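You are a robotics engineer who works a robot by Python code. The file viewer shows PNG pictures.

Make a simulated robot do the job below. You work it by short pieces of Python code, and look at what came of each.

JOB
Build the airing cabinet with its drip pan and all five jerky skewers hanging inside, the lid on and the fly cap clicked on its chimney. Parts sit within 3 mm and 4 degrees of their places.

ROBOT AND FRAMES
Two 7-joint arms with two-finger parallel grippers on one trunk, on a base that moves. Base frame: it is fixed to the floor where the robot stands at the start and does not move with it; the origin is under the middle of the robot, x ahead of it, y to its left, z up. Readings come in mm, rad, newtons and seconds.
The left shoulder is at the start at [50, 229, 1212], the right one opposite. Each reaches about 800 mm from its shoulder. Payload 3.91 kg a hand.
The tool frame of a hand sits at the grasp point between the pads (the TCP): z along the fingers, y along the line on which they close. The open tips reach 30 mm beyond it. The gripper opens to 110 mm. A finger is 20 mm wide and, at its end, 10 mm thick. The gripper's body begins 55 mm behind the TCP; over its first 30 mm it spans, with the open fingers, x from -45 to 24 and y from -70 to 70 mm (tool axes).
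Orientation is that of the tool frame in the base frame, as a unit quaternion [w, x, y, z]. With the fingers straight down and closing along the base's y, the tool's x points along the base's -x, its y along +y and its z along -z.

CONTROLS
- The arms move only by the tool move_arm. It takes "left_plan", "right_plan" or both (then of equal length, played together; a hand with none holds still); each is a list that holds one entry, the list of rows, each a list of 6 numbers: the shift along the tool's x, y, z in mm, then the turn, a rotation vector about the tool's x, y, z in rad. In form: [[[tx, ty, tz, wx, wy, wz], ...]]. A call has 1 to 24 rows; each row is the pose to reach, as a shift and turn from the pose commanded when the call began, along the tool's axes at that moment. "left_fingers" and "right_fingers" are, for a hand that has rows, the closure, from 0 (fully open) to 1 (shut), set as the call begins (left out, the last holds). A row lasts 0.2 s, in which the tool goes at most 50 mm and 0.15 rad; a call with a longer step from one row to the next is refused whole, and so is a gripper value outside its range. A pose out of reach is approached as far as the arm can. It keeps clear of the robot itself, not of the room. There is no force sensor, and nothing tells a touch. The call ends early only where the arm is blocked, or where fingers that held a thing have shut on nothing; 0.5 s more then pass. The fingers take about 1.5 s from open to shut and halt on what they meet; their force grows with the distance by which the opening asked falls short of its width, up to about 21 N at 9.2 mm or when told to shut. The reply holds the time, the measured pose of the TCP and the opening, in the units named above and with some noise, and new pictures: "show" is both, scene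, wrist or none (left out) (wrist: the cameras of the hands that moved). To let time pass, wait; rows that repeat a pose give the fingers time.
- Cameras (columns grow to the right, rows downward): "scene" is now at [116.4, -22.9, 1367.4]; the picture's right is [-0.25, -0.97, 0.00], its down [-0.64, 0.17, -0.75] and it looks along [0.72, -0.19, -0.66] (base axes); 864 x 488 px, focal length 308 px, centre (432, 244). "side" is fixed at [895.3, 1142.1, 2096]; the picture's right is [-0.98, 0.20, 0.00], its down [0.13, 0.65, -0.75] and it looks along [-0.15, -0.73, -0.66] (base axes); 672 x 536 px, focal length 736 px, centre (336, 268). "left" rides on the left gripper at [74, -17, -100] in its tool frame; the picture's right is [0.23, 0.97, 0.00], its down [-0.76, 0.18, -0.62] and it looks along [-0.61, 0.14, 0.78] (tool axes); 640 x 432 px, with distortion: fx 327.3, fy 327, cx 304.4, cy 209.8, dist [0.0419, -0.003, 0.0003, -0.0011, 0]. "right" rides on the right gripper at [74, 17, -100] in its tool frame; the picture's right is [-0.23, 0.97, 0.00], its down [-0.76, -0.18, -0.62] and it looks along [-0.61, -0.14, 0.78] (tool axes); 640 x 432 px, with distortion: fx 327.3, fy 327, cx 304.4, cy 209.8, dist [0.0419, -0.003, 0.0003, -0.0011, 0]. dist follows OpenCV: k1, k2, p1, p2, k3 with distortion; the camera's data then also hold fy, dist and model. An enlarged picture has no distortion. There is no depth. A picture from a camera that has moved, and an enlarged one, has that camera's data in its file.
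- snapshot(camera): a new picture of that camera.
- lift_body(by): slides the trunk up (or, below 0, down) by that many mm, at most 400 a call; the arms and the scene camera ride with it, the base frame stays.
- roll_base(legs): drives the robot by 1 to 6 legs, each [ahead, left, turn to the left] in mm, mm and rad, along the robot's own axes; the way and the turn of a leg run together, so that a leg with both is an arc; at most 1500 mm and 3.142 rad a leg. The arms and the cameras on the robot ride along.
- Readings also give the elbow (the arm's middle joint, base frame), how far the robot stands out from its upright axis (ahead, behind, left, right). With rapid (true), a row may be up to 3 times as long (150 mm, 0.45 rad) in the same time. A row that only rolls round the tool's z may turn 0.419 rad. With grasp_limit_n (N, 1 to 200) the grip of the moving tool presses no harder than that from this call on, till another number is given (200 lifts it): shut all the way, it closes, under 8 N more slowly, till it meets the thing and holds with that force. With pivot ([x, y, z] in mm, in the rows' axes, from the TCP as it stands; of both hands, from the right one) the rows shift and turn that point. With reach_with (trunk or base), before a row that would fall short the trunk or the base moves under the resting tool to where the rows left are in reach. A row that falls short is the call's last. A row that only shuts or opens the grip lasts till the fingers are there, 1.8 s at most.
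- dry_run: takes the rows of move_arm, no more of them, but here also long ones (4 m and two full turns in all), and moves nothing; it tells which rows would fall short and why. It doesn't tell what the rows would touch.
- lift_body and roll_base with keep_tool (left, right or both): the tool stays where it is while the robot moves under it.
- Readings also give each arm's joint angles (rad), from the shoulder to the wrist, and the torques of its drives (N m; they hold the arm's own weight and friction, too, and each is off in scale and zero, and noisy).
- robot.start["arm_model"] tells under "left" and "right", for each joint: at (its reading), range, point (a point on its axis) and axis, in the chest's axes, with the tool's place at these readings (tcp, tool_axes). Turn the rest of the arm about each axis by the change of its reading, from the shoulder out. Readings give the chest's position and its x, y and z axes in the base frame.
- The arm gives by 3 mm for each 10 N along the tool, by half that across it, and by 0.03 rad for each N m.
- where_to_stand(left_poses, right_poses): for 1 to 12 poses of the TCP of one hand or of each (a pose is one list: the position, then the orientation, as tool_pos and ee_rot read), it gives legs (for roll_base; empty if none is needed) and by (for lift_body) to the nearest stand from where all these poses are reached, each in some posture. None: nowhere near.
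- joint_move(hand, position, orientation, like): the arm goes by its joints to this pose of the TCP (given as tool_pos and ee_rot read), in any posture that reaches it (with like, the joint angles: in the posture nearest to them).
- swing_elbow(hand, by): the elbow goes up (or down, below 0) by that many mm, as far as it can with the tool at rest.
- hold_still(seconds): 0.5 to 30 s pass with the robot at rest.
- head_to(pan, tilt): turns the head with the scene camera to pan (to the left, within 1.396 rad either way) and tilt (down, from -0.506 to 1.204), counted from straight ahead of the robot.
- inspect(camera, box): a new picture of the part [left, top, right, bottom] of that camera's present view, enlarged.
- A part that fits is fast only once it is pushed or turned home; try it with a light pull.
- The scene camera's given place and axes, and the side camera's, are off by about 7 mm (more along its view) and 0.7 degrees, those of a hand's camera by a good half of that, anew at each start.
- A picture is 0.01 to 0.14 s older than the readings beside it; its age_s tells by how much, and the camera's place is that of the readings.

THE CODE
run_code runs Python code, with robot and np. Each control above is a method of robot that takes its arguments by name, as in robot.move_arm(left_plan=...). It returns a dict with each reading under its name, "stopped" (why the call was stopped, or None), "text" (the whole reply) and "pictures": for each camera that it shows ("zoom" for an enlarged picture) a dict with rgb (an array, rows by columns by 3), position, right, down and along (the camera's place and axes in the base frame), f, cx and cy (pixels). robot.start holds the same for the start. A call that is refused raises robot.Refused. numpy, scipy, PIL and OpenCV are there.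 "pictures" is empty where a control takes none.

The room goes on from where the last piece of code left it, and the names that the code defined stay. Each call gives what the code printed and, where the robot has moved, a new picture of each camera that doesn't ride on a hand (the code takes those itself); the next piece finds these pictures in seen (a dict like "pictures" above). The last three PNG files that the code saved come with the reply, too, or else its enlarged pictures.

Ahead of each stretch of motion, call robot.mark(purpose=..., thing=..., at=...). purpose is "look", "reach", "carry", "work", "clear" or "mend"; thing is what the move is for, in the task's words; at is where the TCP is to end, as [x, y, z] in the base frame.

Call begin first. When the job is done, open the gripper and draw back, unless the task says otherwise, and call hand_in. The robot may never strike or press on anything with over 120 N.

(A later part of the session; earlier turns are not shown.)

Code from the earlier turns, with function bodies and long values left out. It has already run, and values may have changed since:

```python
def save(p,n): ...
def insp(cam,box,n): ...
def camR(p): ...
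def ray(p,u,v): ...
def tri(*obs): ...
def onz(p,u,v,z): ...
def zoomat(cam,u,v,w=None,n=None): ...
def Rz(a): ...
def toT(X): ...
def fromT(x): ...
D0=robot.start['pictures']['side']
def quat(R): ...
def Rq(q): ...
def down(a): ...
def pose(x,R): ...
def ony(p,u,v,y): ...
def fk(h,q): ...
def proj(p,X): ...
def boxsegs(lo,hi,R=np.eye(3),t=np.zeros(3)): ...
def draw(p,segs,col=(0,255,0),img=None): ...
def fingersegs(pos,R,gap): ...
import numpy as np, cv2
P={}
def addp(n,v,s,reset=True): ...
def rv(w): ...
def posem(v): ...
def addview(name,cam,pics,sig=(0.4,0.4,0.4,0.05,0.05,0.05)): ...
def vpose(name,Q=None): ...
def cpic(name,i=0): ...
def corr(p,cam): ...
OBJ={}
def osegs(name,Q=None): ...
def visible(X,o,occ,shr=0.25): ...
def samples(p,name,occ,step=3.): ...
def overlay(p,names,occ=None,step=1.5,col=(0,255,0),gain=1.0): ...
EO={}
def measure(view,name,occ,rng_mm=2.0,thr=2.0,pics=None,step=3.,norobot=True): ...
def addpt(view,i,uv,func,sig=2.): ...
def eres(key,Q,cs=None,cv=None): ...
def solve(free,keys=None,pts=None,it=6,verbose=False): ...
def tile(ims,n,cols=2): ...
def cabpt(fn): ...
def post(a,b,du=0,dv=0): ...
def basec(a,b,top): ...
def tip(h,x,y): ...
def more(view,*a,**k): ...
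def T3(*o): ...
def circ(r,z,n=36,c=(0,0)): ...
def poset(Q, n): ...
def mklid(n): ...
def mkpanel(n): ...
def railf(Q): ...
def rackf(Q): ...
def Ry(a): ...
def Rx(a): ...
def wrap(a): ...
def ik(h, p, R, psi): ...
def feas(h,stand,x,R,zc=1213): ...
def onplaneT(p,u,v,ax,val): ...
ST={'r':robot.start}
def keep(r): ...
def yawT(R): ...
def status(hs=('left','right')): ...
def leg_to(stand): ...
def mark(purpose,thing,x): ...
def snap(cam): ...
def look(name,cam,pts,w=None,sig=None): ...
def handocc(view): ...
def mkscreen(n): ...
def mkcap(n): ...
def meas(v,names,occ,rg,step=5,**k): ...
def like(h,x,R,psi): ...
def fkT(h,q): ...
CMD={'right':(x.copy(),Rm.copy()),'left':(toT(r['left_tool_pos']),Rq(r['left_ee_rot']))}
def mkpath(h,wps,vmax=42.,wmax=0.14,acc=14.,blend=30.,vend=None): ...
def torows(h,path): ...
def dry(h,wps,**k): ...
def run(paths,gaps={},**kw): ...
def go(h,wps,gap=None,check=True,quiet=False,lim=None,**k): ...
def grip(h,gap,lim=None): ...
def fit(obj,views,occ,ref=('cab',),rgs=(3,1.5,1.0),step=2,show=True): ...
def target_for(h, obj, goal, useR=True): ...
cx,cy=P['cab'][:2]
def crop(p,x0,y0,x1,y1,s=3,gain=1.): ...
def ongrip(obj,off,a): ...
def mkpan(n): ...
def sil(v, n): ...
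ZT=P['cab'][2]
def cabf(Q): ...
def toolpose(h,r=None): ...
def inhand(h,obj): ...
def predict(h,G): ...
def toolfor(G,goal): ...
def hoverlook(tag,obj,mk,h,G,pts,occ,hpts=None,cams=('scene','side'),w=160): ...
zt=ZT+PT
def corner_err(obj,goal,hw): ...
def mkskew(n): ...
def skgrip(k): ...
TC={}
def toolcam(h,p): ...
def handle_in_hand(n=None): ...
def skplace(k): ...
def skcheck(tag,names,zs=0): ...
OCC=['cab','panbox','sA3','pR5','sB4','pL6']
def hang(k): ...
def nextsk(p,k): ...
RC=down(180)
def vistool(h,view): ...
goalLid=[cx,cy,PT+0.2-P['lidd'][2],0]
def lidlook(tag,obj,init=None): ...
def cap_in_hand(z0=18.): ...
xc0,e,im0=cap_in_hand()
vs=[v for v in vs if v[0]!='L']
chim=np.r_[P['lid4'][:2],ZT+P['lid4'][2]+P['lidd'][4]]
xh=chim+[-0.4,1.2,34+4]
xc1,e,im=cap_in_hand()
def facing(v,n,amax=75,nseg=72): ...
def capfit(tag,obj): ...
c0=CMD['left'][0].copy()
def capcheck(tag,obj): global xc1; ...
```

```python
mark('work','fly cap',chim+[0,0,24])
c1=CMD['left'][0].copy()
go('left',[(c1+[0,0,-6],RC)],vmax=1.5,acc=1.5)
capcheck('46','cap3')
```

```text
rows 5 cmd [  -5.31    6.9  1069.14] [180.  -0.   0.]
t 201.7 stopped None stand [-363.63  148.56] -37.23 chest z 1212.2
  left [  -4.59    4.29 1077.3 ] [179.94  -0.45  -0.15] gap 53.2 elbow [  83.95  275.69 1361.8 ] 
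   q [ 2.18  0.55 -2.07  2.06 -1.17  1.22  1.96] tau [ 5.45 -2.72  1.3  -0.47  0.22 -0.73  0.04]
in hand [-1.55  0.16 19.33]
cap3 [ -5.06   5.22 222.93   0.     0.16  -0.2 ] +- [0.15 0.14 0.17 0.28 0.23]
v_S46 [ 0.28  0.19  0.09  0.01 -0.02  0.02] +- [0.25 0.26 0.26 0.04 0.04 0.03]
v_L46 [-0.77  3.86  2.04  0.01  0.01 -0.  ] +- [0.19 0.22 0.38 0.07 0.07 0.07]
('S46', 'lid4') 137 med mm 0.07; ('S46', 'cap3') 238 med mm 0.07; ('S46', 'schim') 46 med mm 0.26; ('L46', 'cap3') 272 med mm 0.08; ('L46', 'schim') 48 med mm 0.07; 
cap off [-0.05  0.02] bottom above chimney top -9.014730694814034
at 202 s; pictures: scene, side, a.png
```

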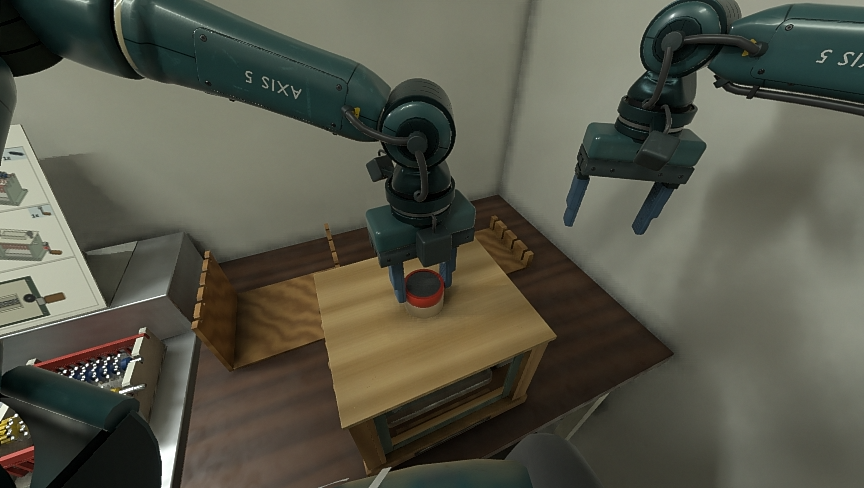

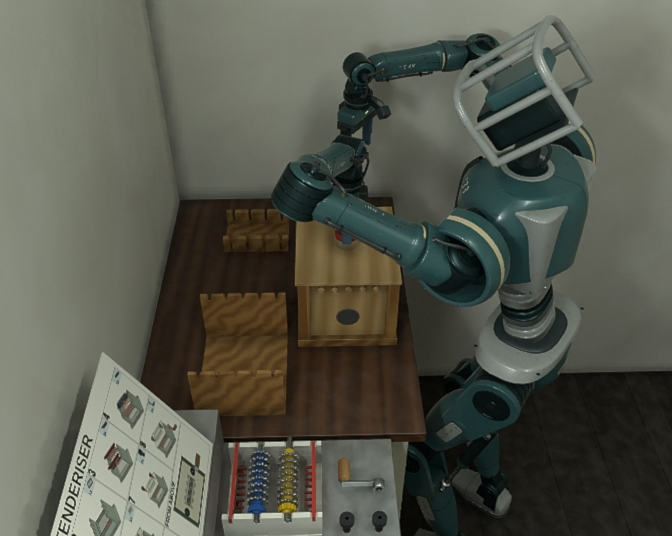

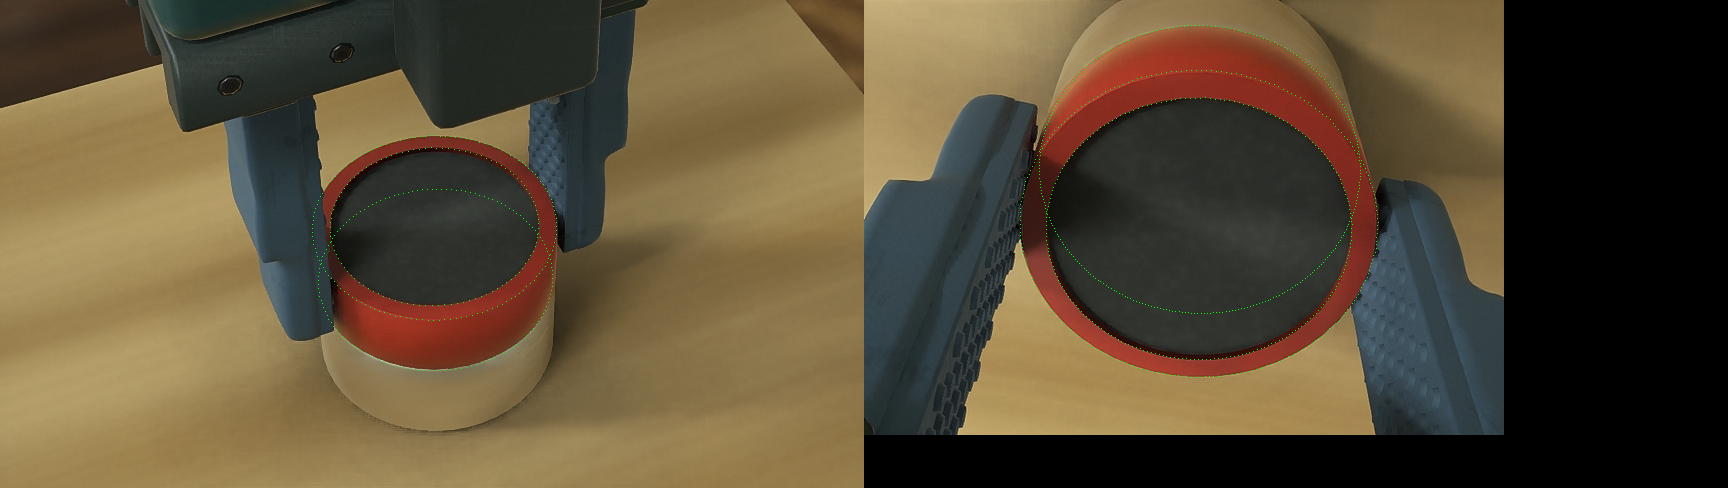

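```python
mark('work','fly cap',[chim[0],chim[1],1080])
go('left',[([c1[0],c1[1]-0.2,1079.6],RC)],vmax=3,acc=2)
print(cap_in_hand()[0])
vs=lidlook('47','lid5',P['lid4']+[0,0,1.2,0,0,0]);vs=[v for v in vs if v[0]!='L']
OBJ['capbox']=lambda Q:(np.eye(3),fromT(chim),[[[-27,-27,-9],[27,27,10]]],None)
fit('lid5',vs,OCC+['lid5','capbox'],rgs=(2,1,0.8),show=False);print('lid',P['lid5'],'rise',P['lid5'][2]-P['lid4'][2])
look('S47c','scene',[chim])
tile([cpic('S47c',0)['rgb'],cpic('S46',0)['rgb'],overlay(cpic('D47',0),['lid4'])],'a.png')
```

```text
rows 5 cmd [  -5.31    6.7  1079.6 ] [180.  -0.   0.]
t 203.0 stopped None stand [-363.63  148.56] -37.23 chest z 1213.4
  left [  -5.6     5.43 1079.3 ] [179.83  -0.22  -0.13] gap 53.0 elbow [  84.14  277.54 1361.8 ] 
   q [ 2.18  0.55 -2.06  2.06 -1.16  1.23  1.96] tau [12.21 -0.24  5.56 -2.05  0.32 -0.09  0.  ]
[-1.55  0.21 18.77]
nothing in view L47
lid [ -5.25   5.69 189.31  -0.12   0.13   0.19] rise 2.1265189086731198
at 203 s; pictures: scene, side, a.png
```

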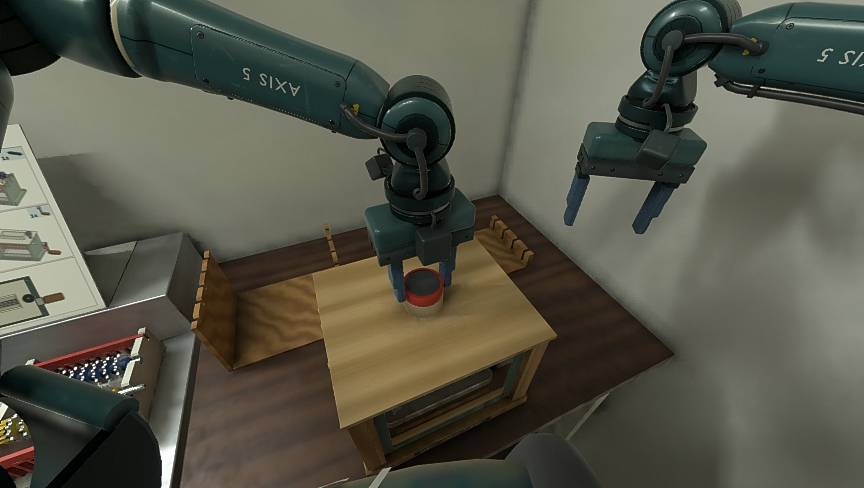

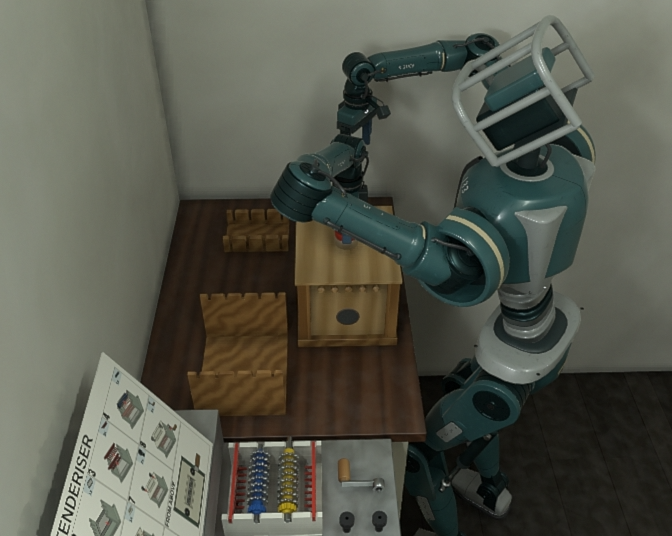

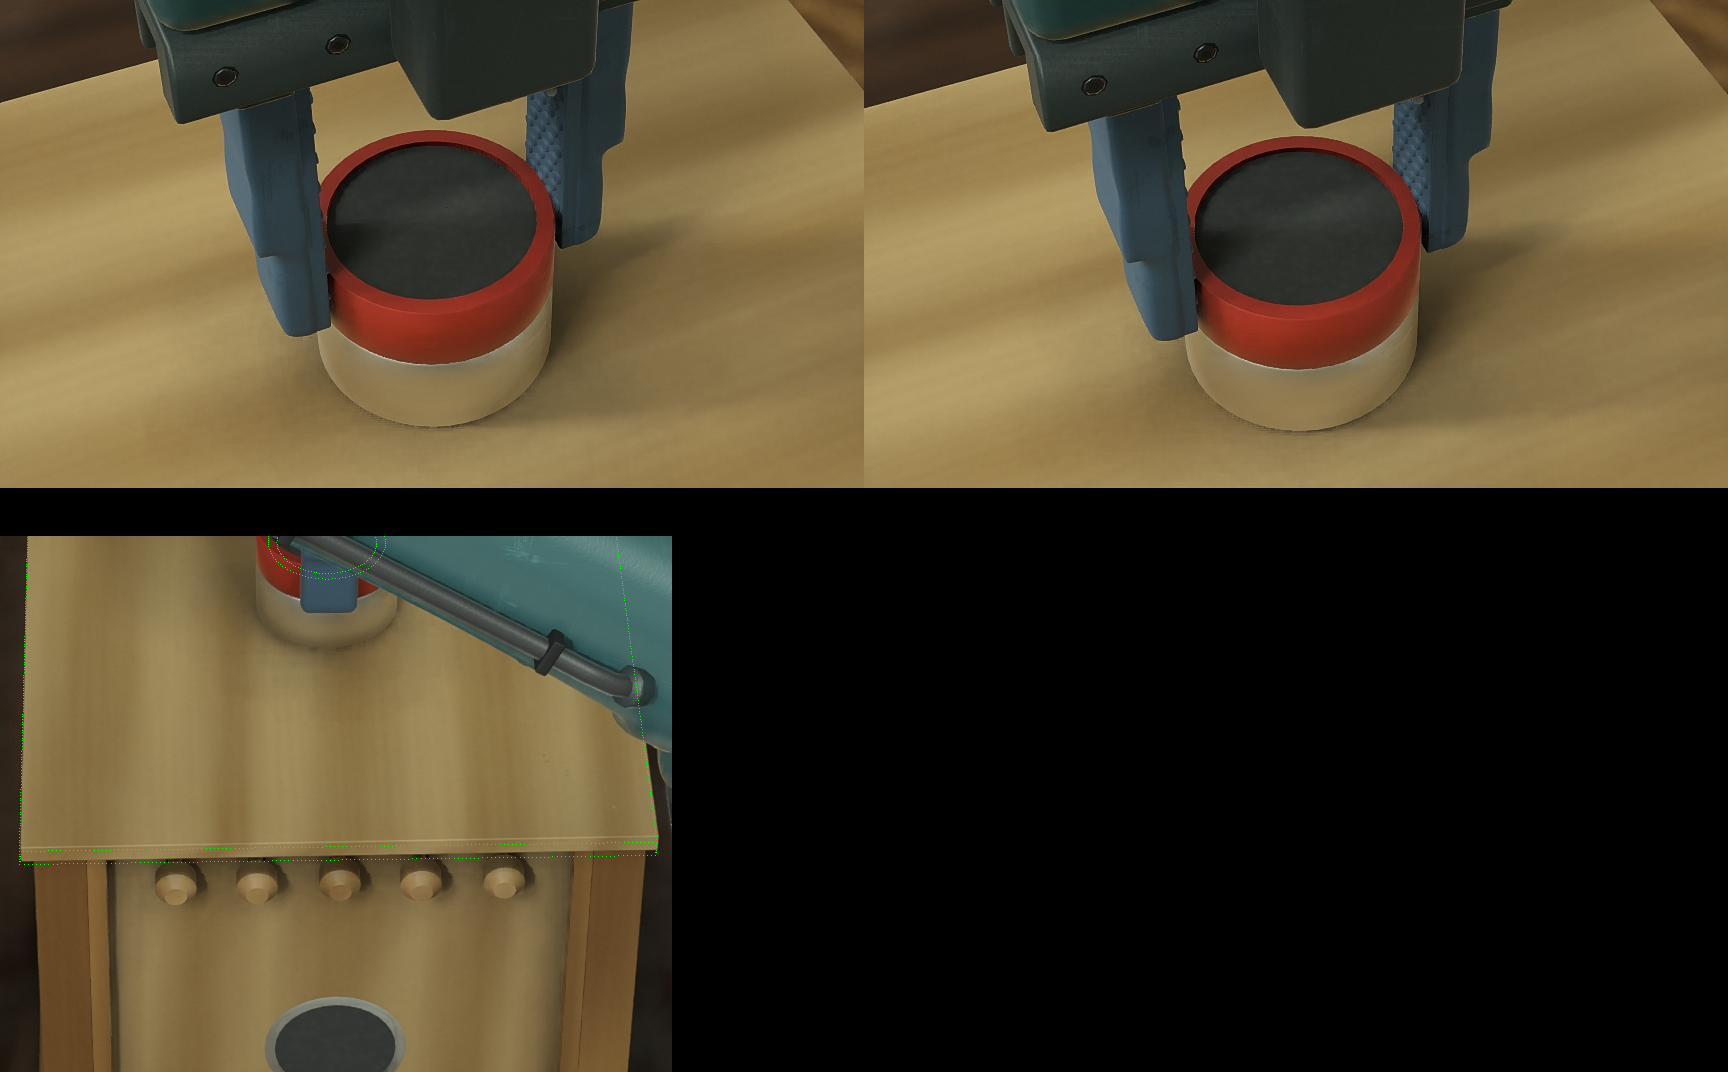

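```python
go('left',[([c1[0],c1[1]-0.3,1075.6],RC)],vmax=2,acc=1.5)
xe=[110,190,1190];mark('clear','fly cap',xe)
c0=CMD['left'][0].copy()
w=[(c0+[0,0,60],RC),(xe,down(160))];print(dry('left',w))
run({'left':[CMD['left']]*4+mkpath('left',w,blend=30,vmax=36,acc=(6,10))},{'left':110});status()
vs=lidlook('48','lid6',P['lid4']);vs=[v for v in vs if v[0]!='L']
fit('lid6',vs,OCC+['lid6','capbox'],rgs=(2,1,0.8));print('lid off',P['lid6'][:3]-goalLid[:3],P['lid6'][3:])
addp('cap4',[P['lid6'][0],P['lid6'][1],222.9,0,0,0],[2,2,3,0,1,1]);mkcap('cap4')
look('S48c','scene',[chim,[cx-100,cy,900]],w=200);P['v_S48c']=P['v_S48'].copy()
tile([overlay(cpic('S48c',0),['cap4']),overlay(cpic('S48c',1),['pan7'],gain=1.6),overlay(corr(zoomat('side',348,275,190),'side'),['lid6','cap4','f0','f1','f2','f3','f4'],occ=['lid6','pR5','capbox']),snap('left')['rgb']],'a.png')
```

```text
rows 4 cmd [  -5.31    6.6  1075.6 ] [180.  -0.   0.]
t 204.0 stopped None stand [-363.63  148.56] -37.23 chest z 1213.5
  left [  -4.81    5.57 1074.9 ] [179.83  -0.33  -0.14] gap 53.0 elbow [  85.96  275.22 1359.3 ] 
   q [ 2.18  0.55 -2.06  2.06 -1.17  1.22  1.96] tau [10.7  -1.05  4.82 -2.55  0.37 -0.08 -0.02]
(10, 'every row is in reach')
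t 208.7 stopped None stand [-363.63  148.56] -37.23 chest z 1210.0
  left [ 109.24  187.69 1190.6 ] [160.04  -0.01  -0.11] gap 109.8 elbow [  55.24  475.71 1301.1 ] 
   q [ 2.45  1.22 -2.    2.03 -1.14  1.8   1.1 ] tau [ 7.25 -6.69  4.82 -2.08  0.18 -0.04  0.  ]
  right [ -38.86 -249.82 1131.1 ] [-34.86   0.02   0.11] gap 79.8 elbow [-329.61 -324.68 1312.  ] 
   q [ 1.95  0.48 -1.78  1.48 -1.23  1.58 -2.22] tau [ 9.99 -0.51  4.98 -1.87 -0.05  0.07 -0.04]
lid6 [ -4.85   5.4  187.15  -0.13   0.    -0.05] +- [0.09 0.12 0.21 0.05 0.09 0.06]
v_S48 [ 0.18  0.26  0.19  0.02 -0.03  0.01] +- [0.26 0.25 0.24 0.03 0.04 0.04]
('S48', 'lid6') 252 med mm 0.01; ('S48', 'cab') 264 med mm 0.09; ('D48', 'lid6') 109 med mm 0.03; ('D48', 'cab') 71 med mm 0.15; 
lid off [0.46 0.02 0.35] [-0.13  0.   -0.05]
at 209 s; pictures: scene, side, a.png
```

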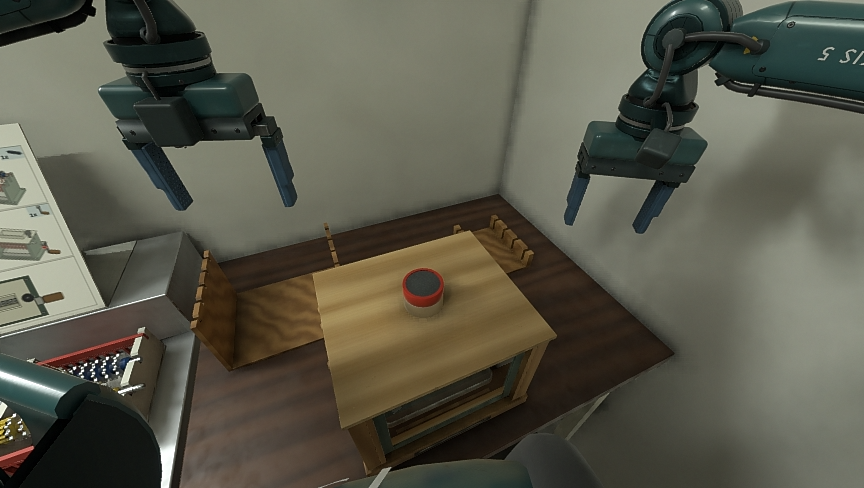

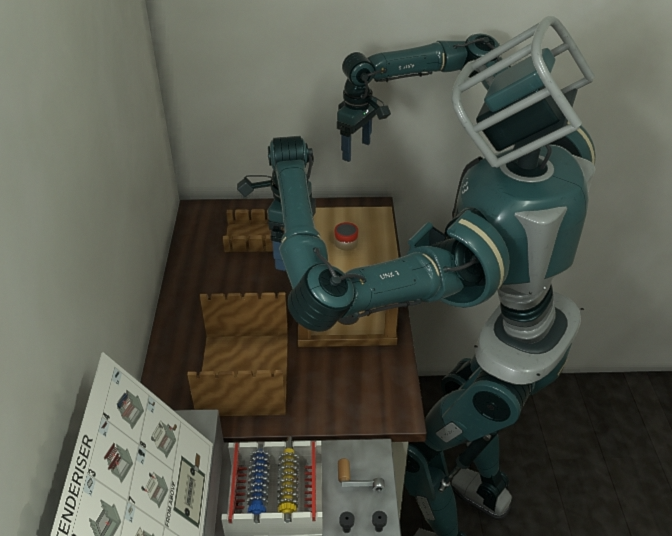

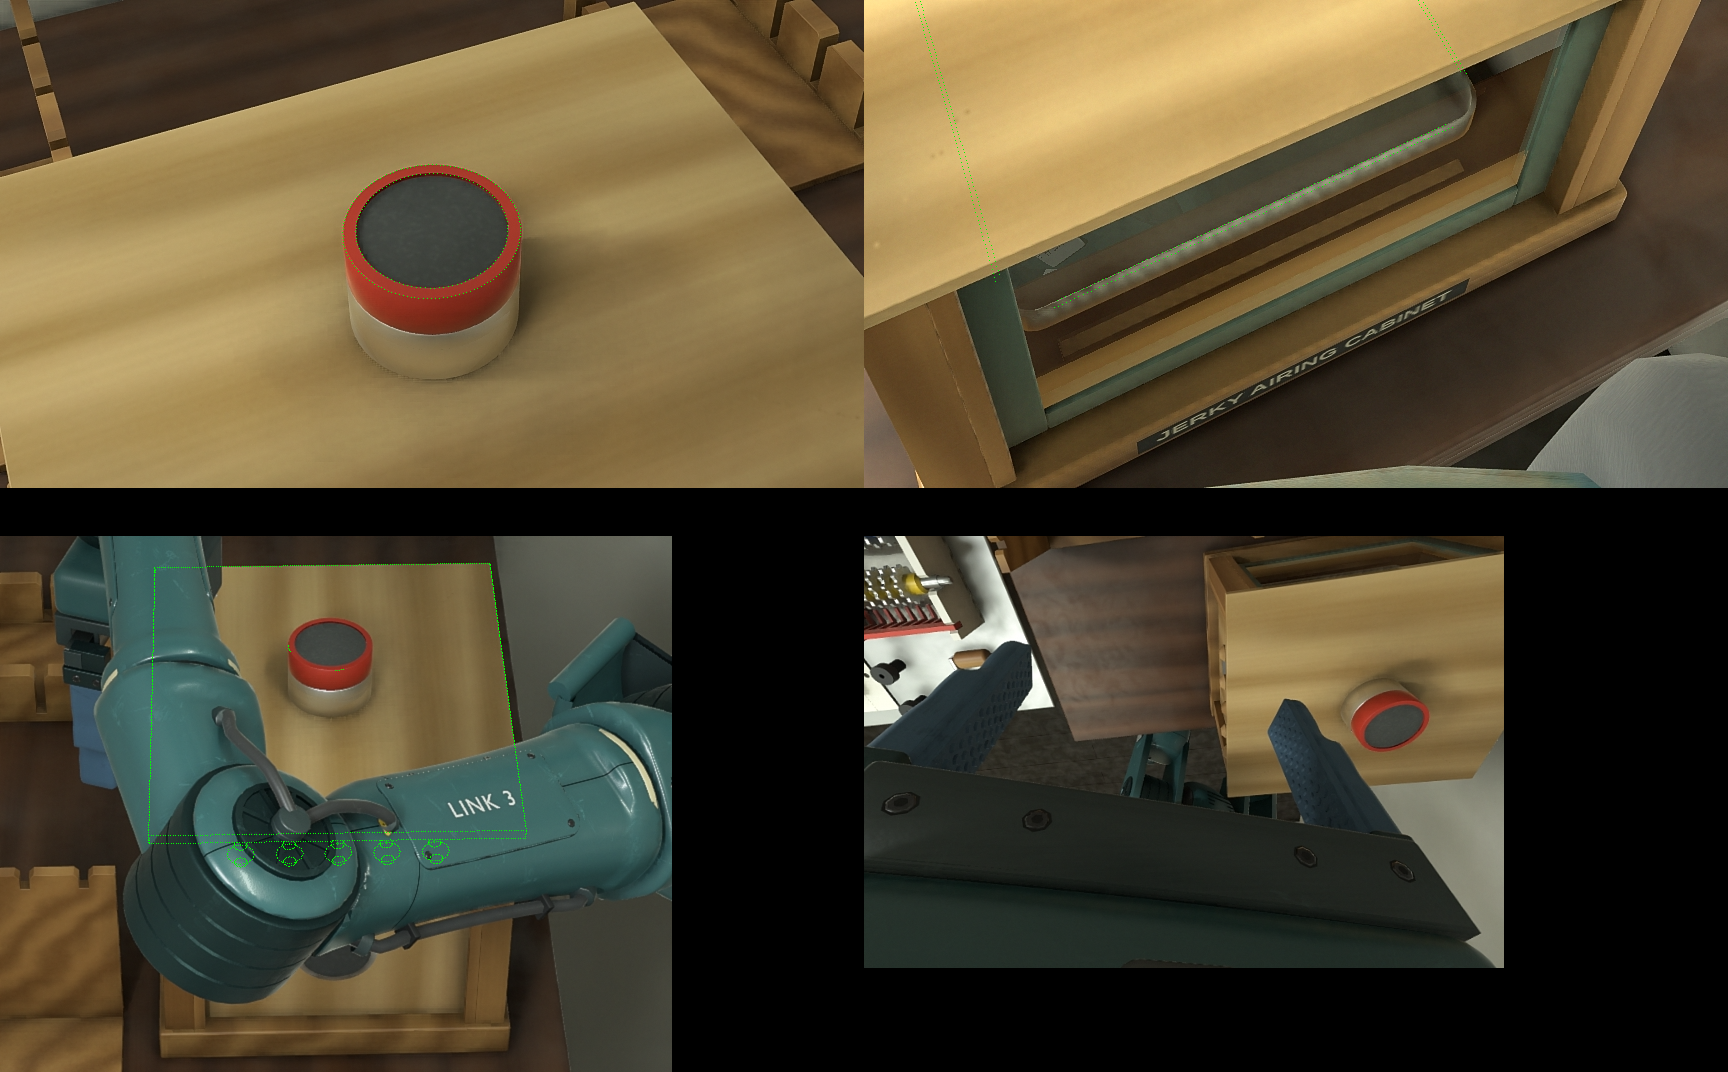

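```python
FS=['f0','f1','f2','f3','f4']
look('L49','left',[[cx,cy+135,1000]],w=260,sig=(2,2,2,.1,.1,.1))
for rg in (3,1.5): meas('L49',['lid6'],['lid6'],rg,step=2);solve(['v_L49'],keys=[('L49','lid6')],pts=[])
tile([overlay(cpic('D47',0),FS,occ=['lid5','pR5']),overlay(cpic('L49',0),FS,occ=['lid6','pR5'],gain=1.3),D0['rgb'],snap('side')['rgb']],'a.png')
```

```text
at 209 s; pictures: a.png
```

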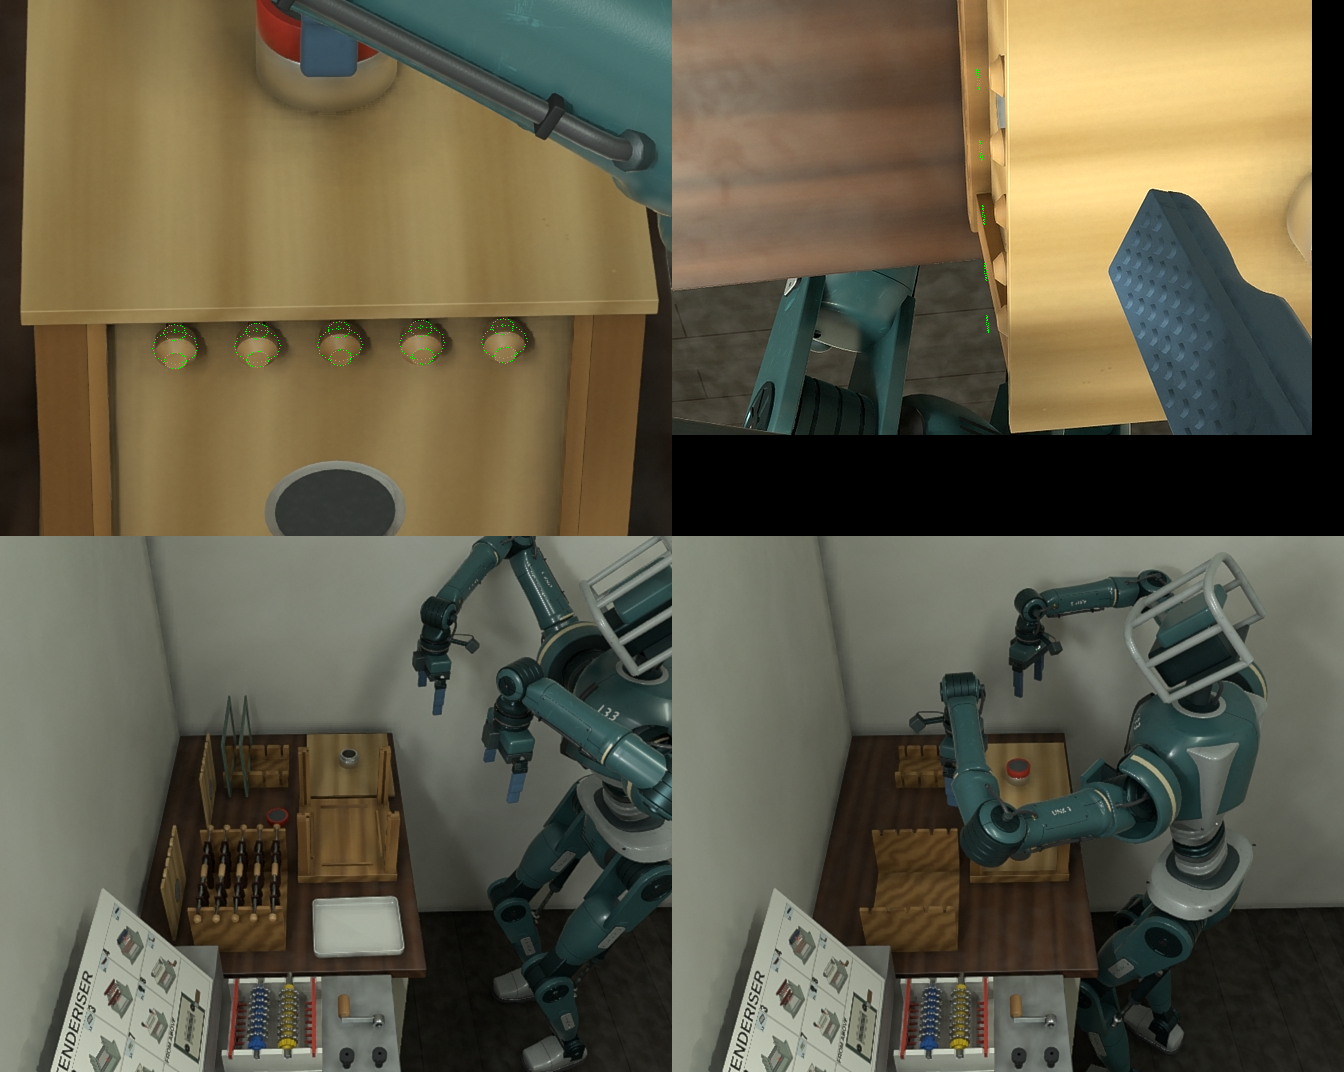

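Request:
hand_in()

```text
Handed in.
```

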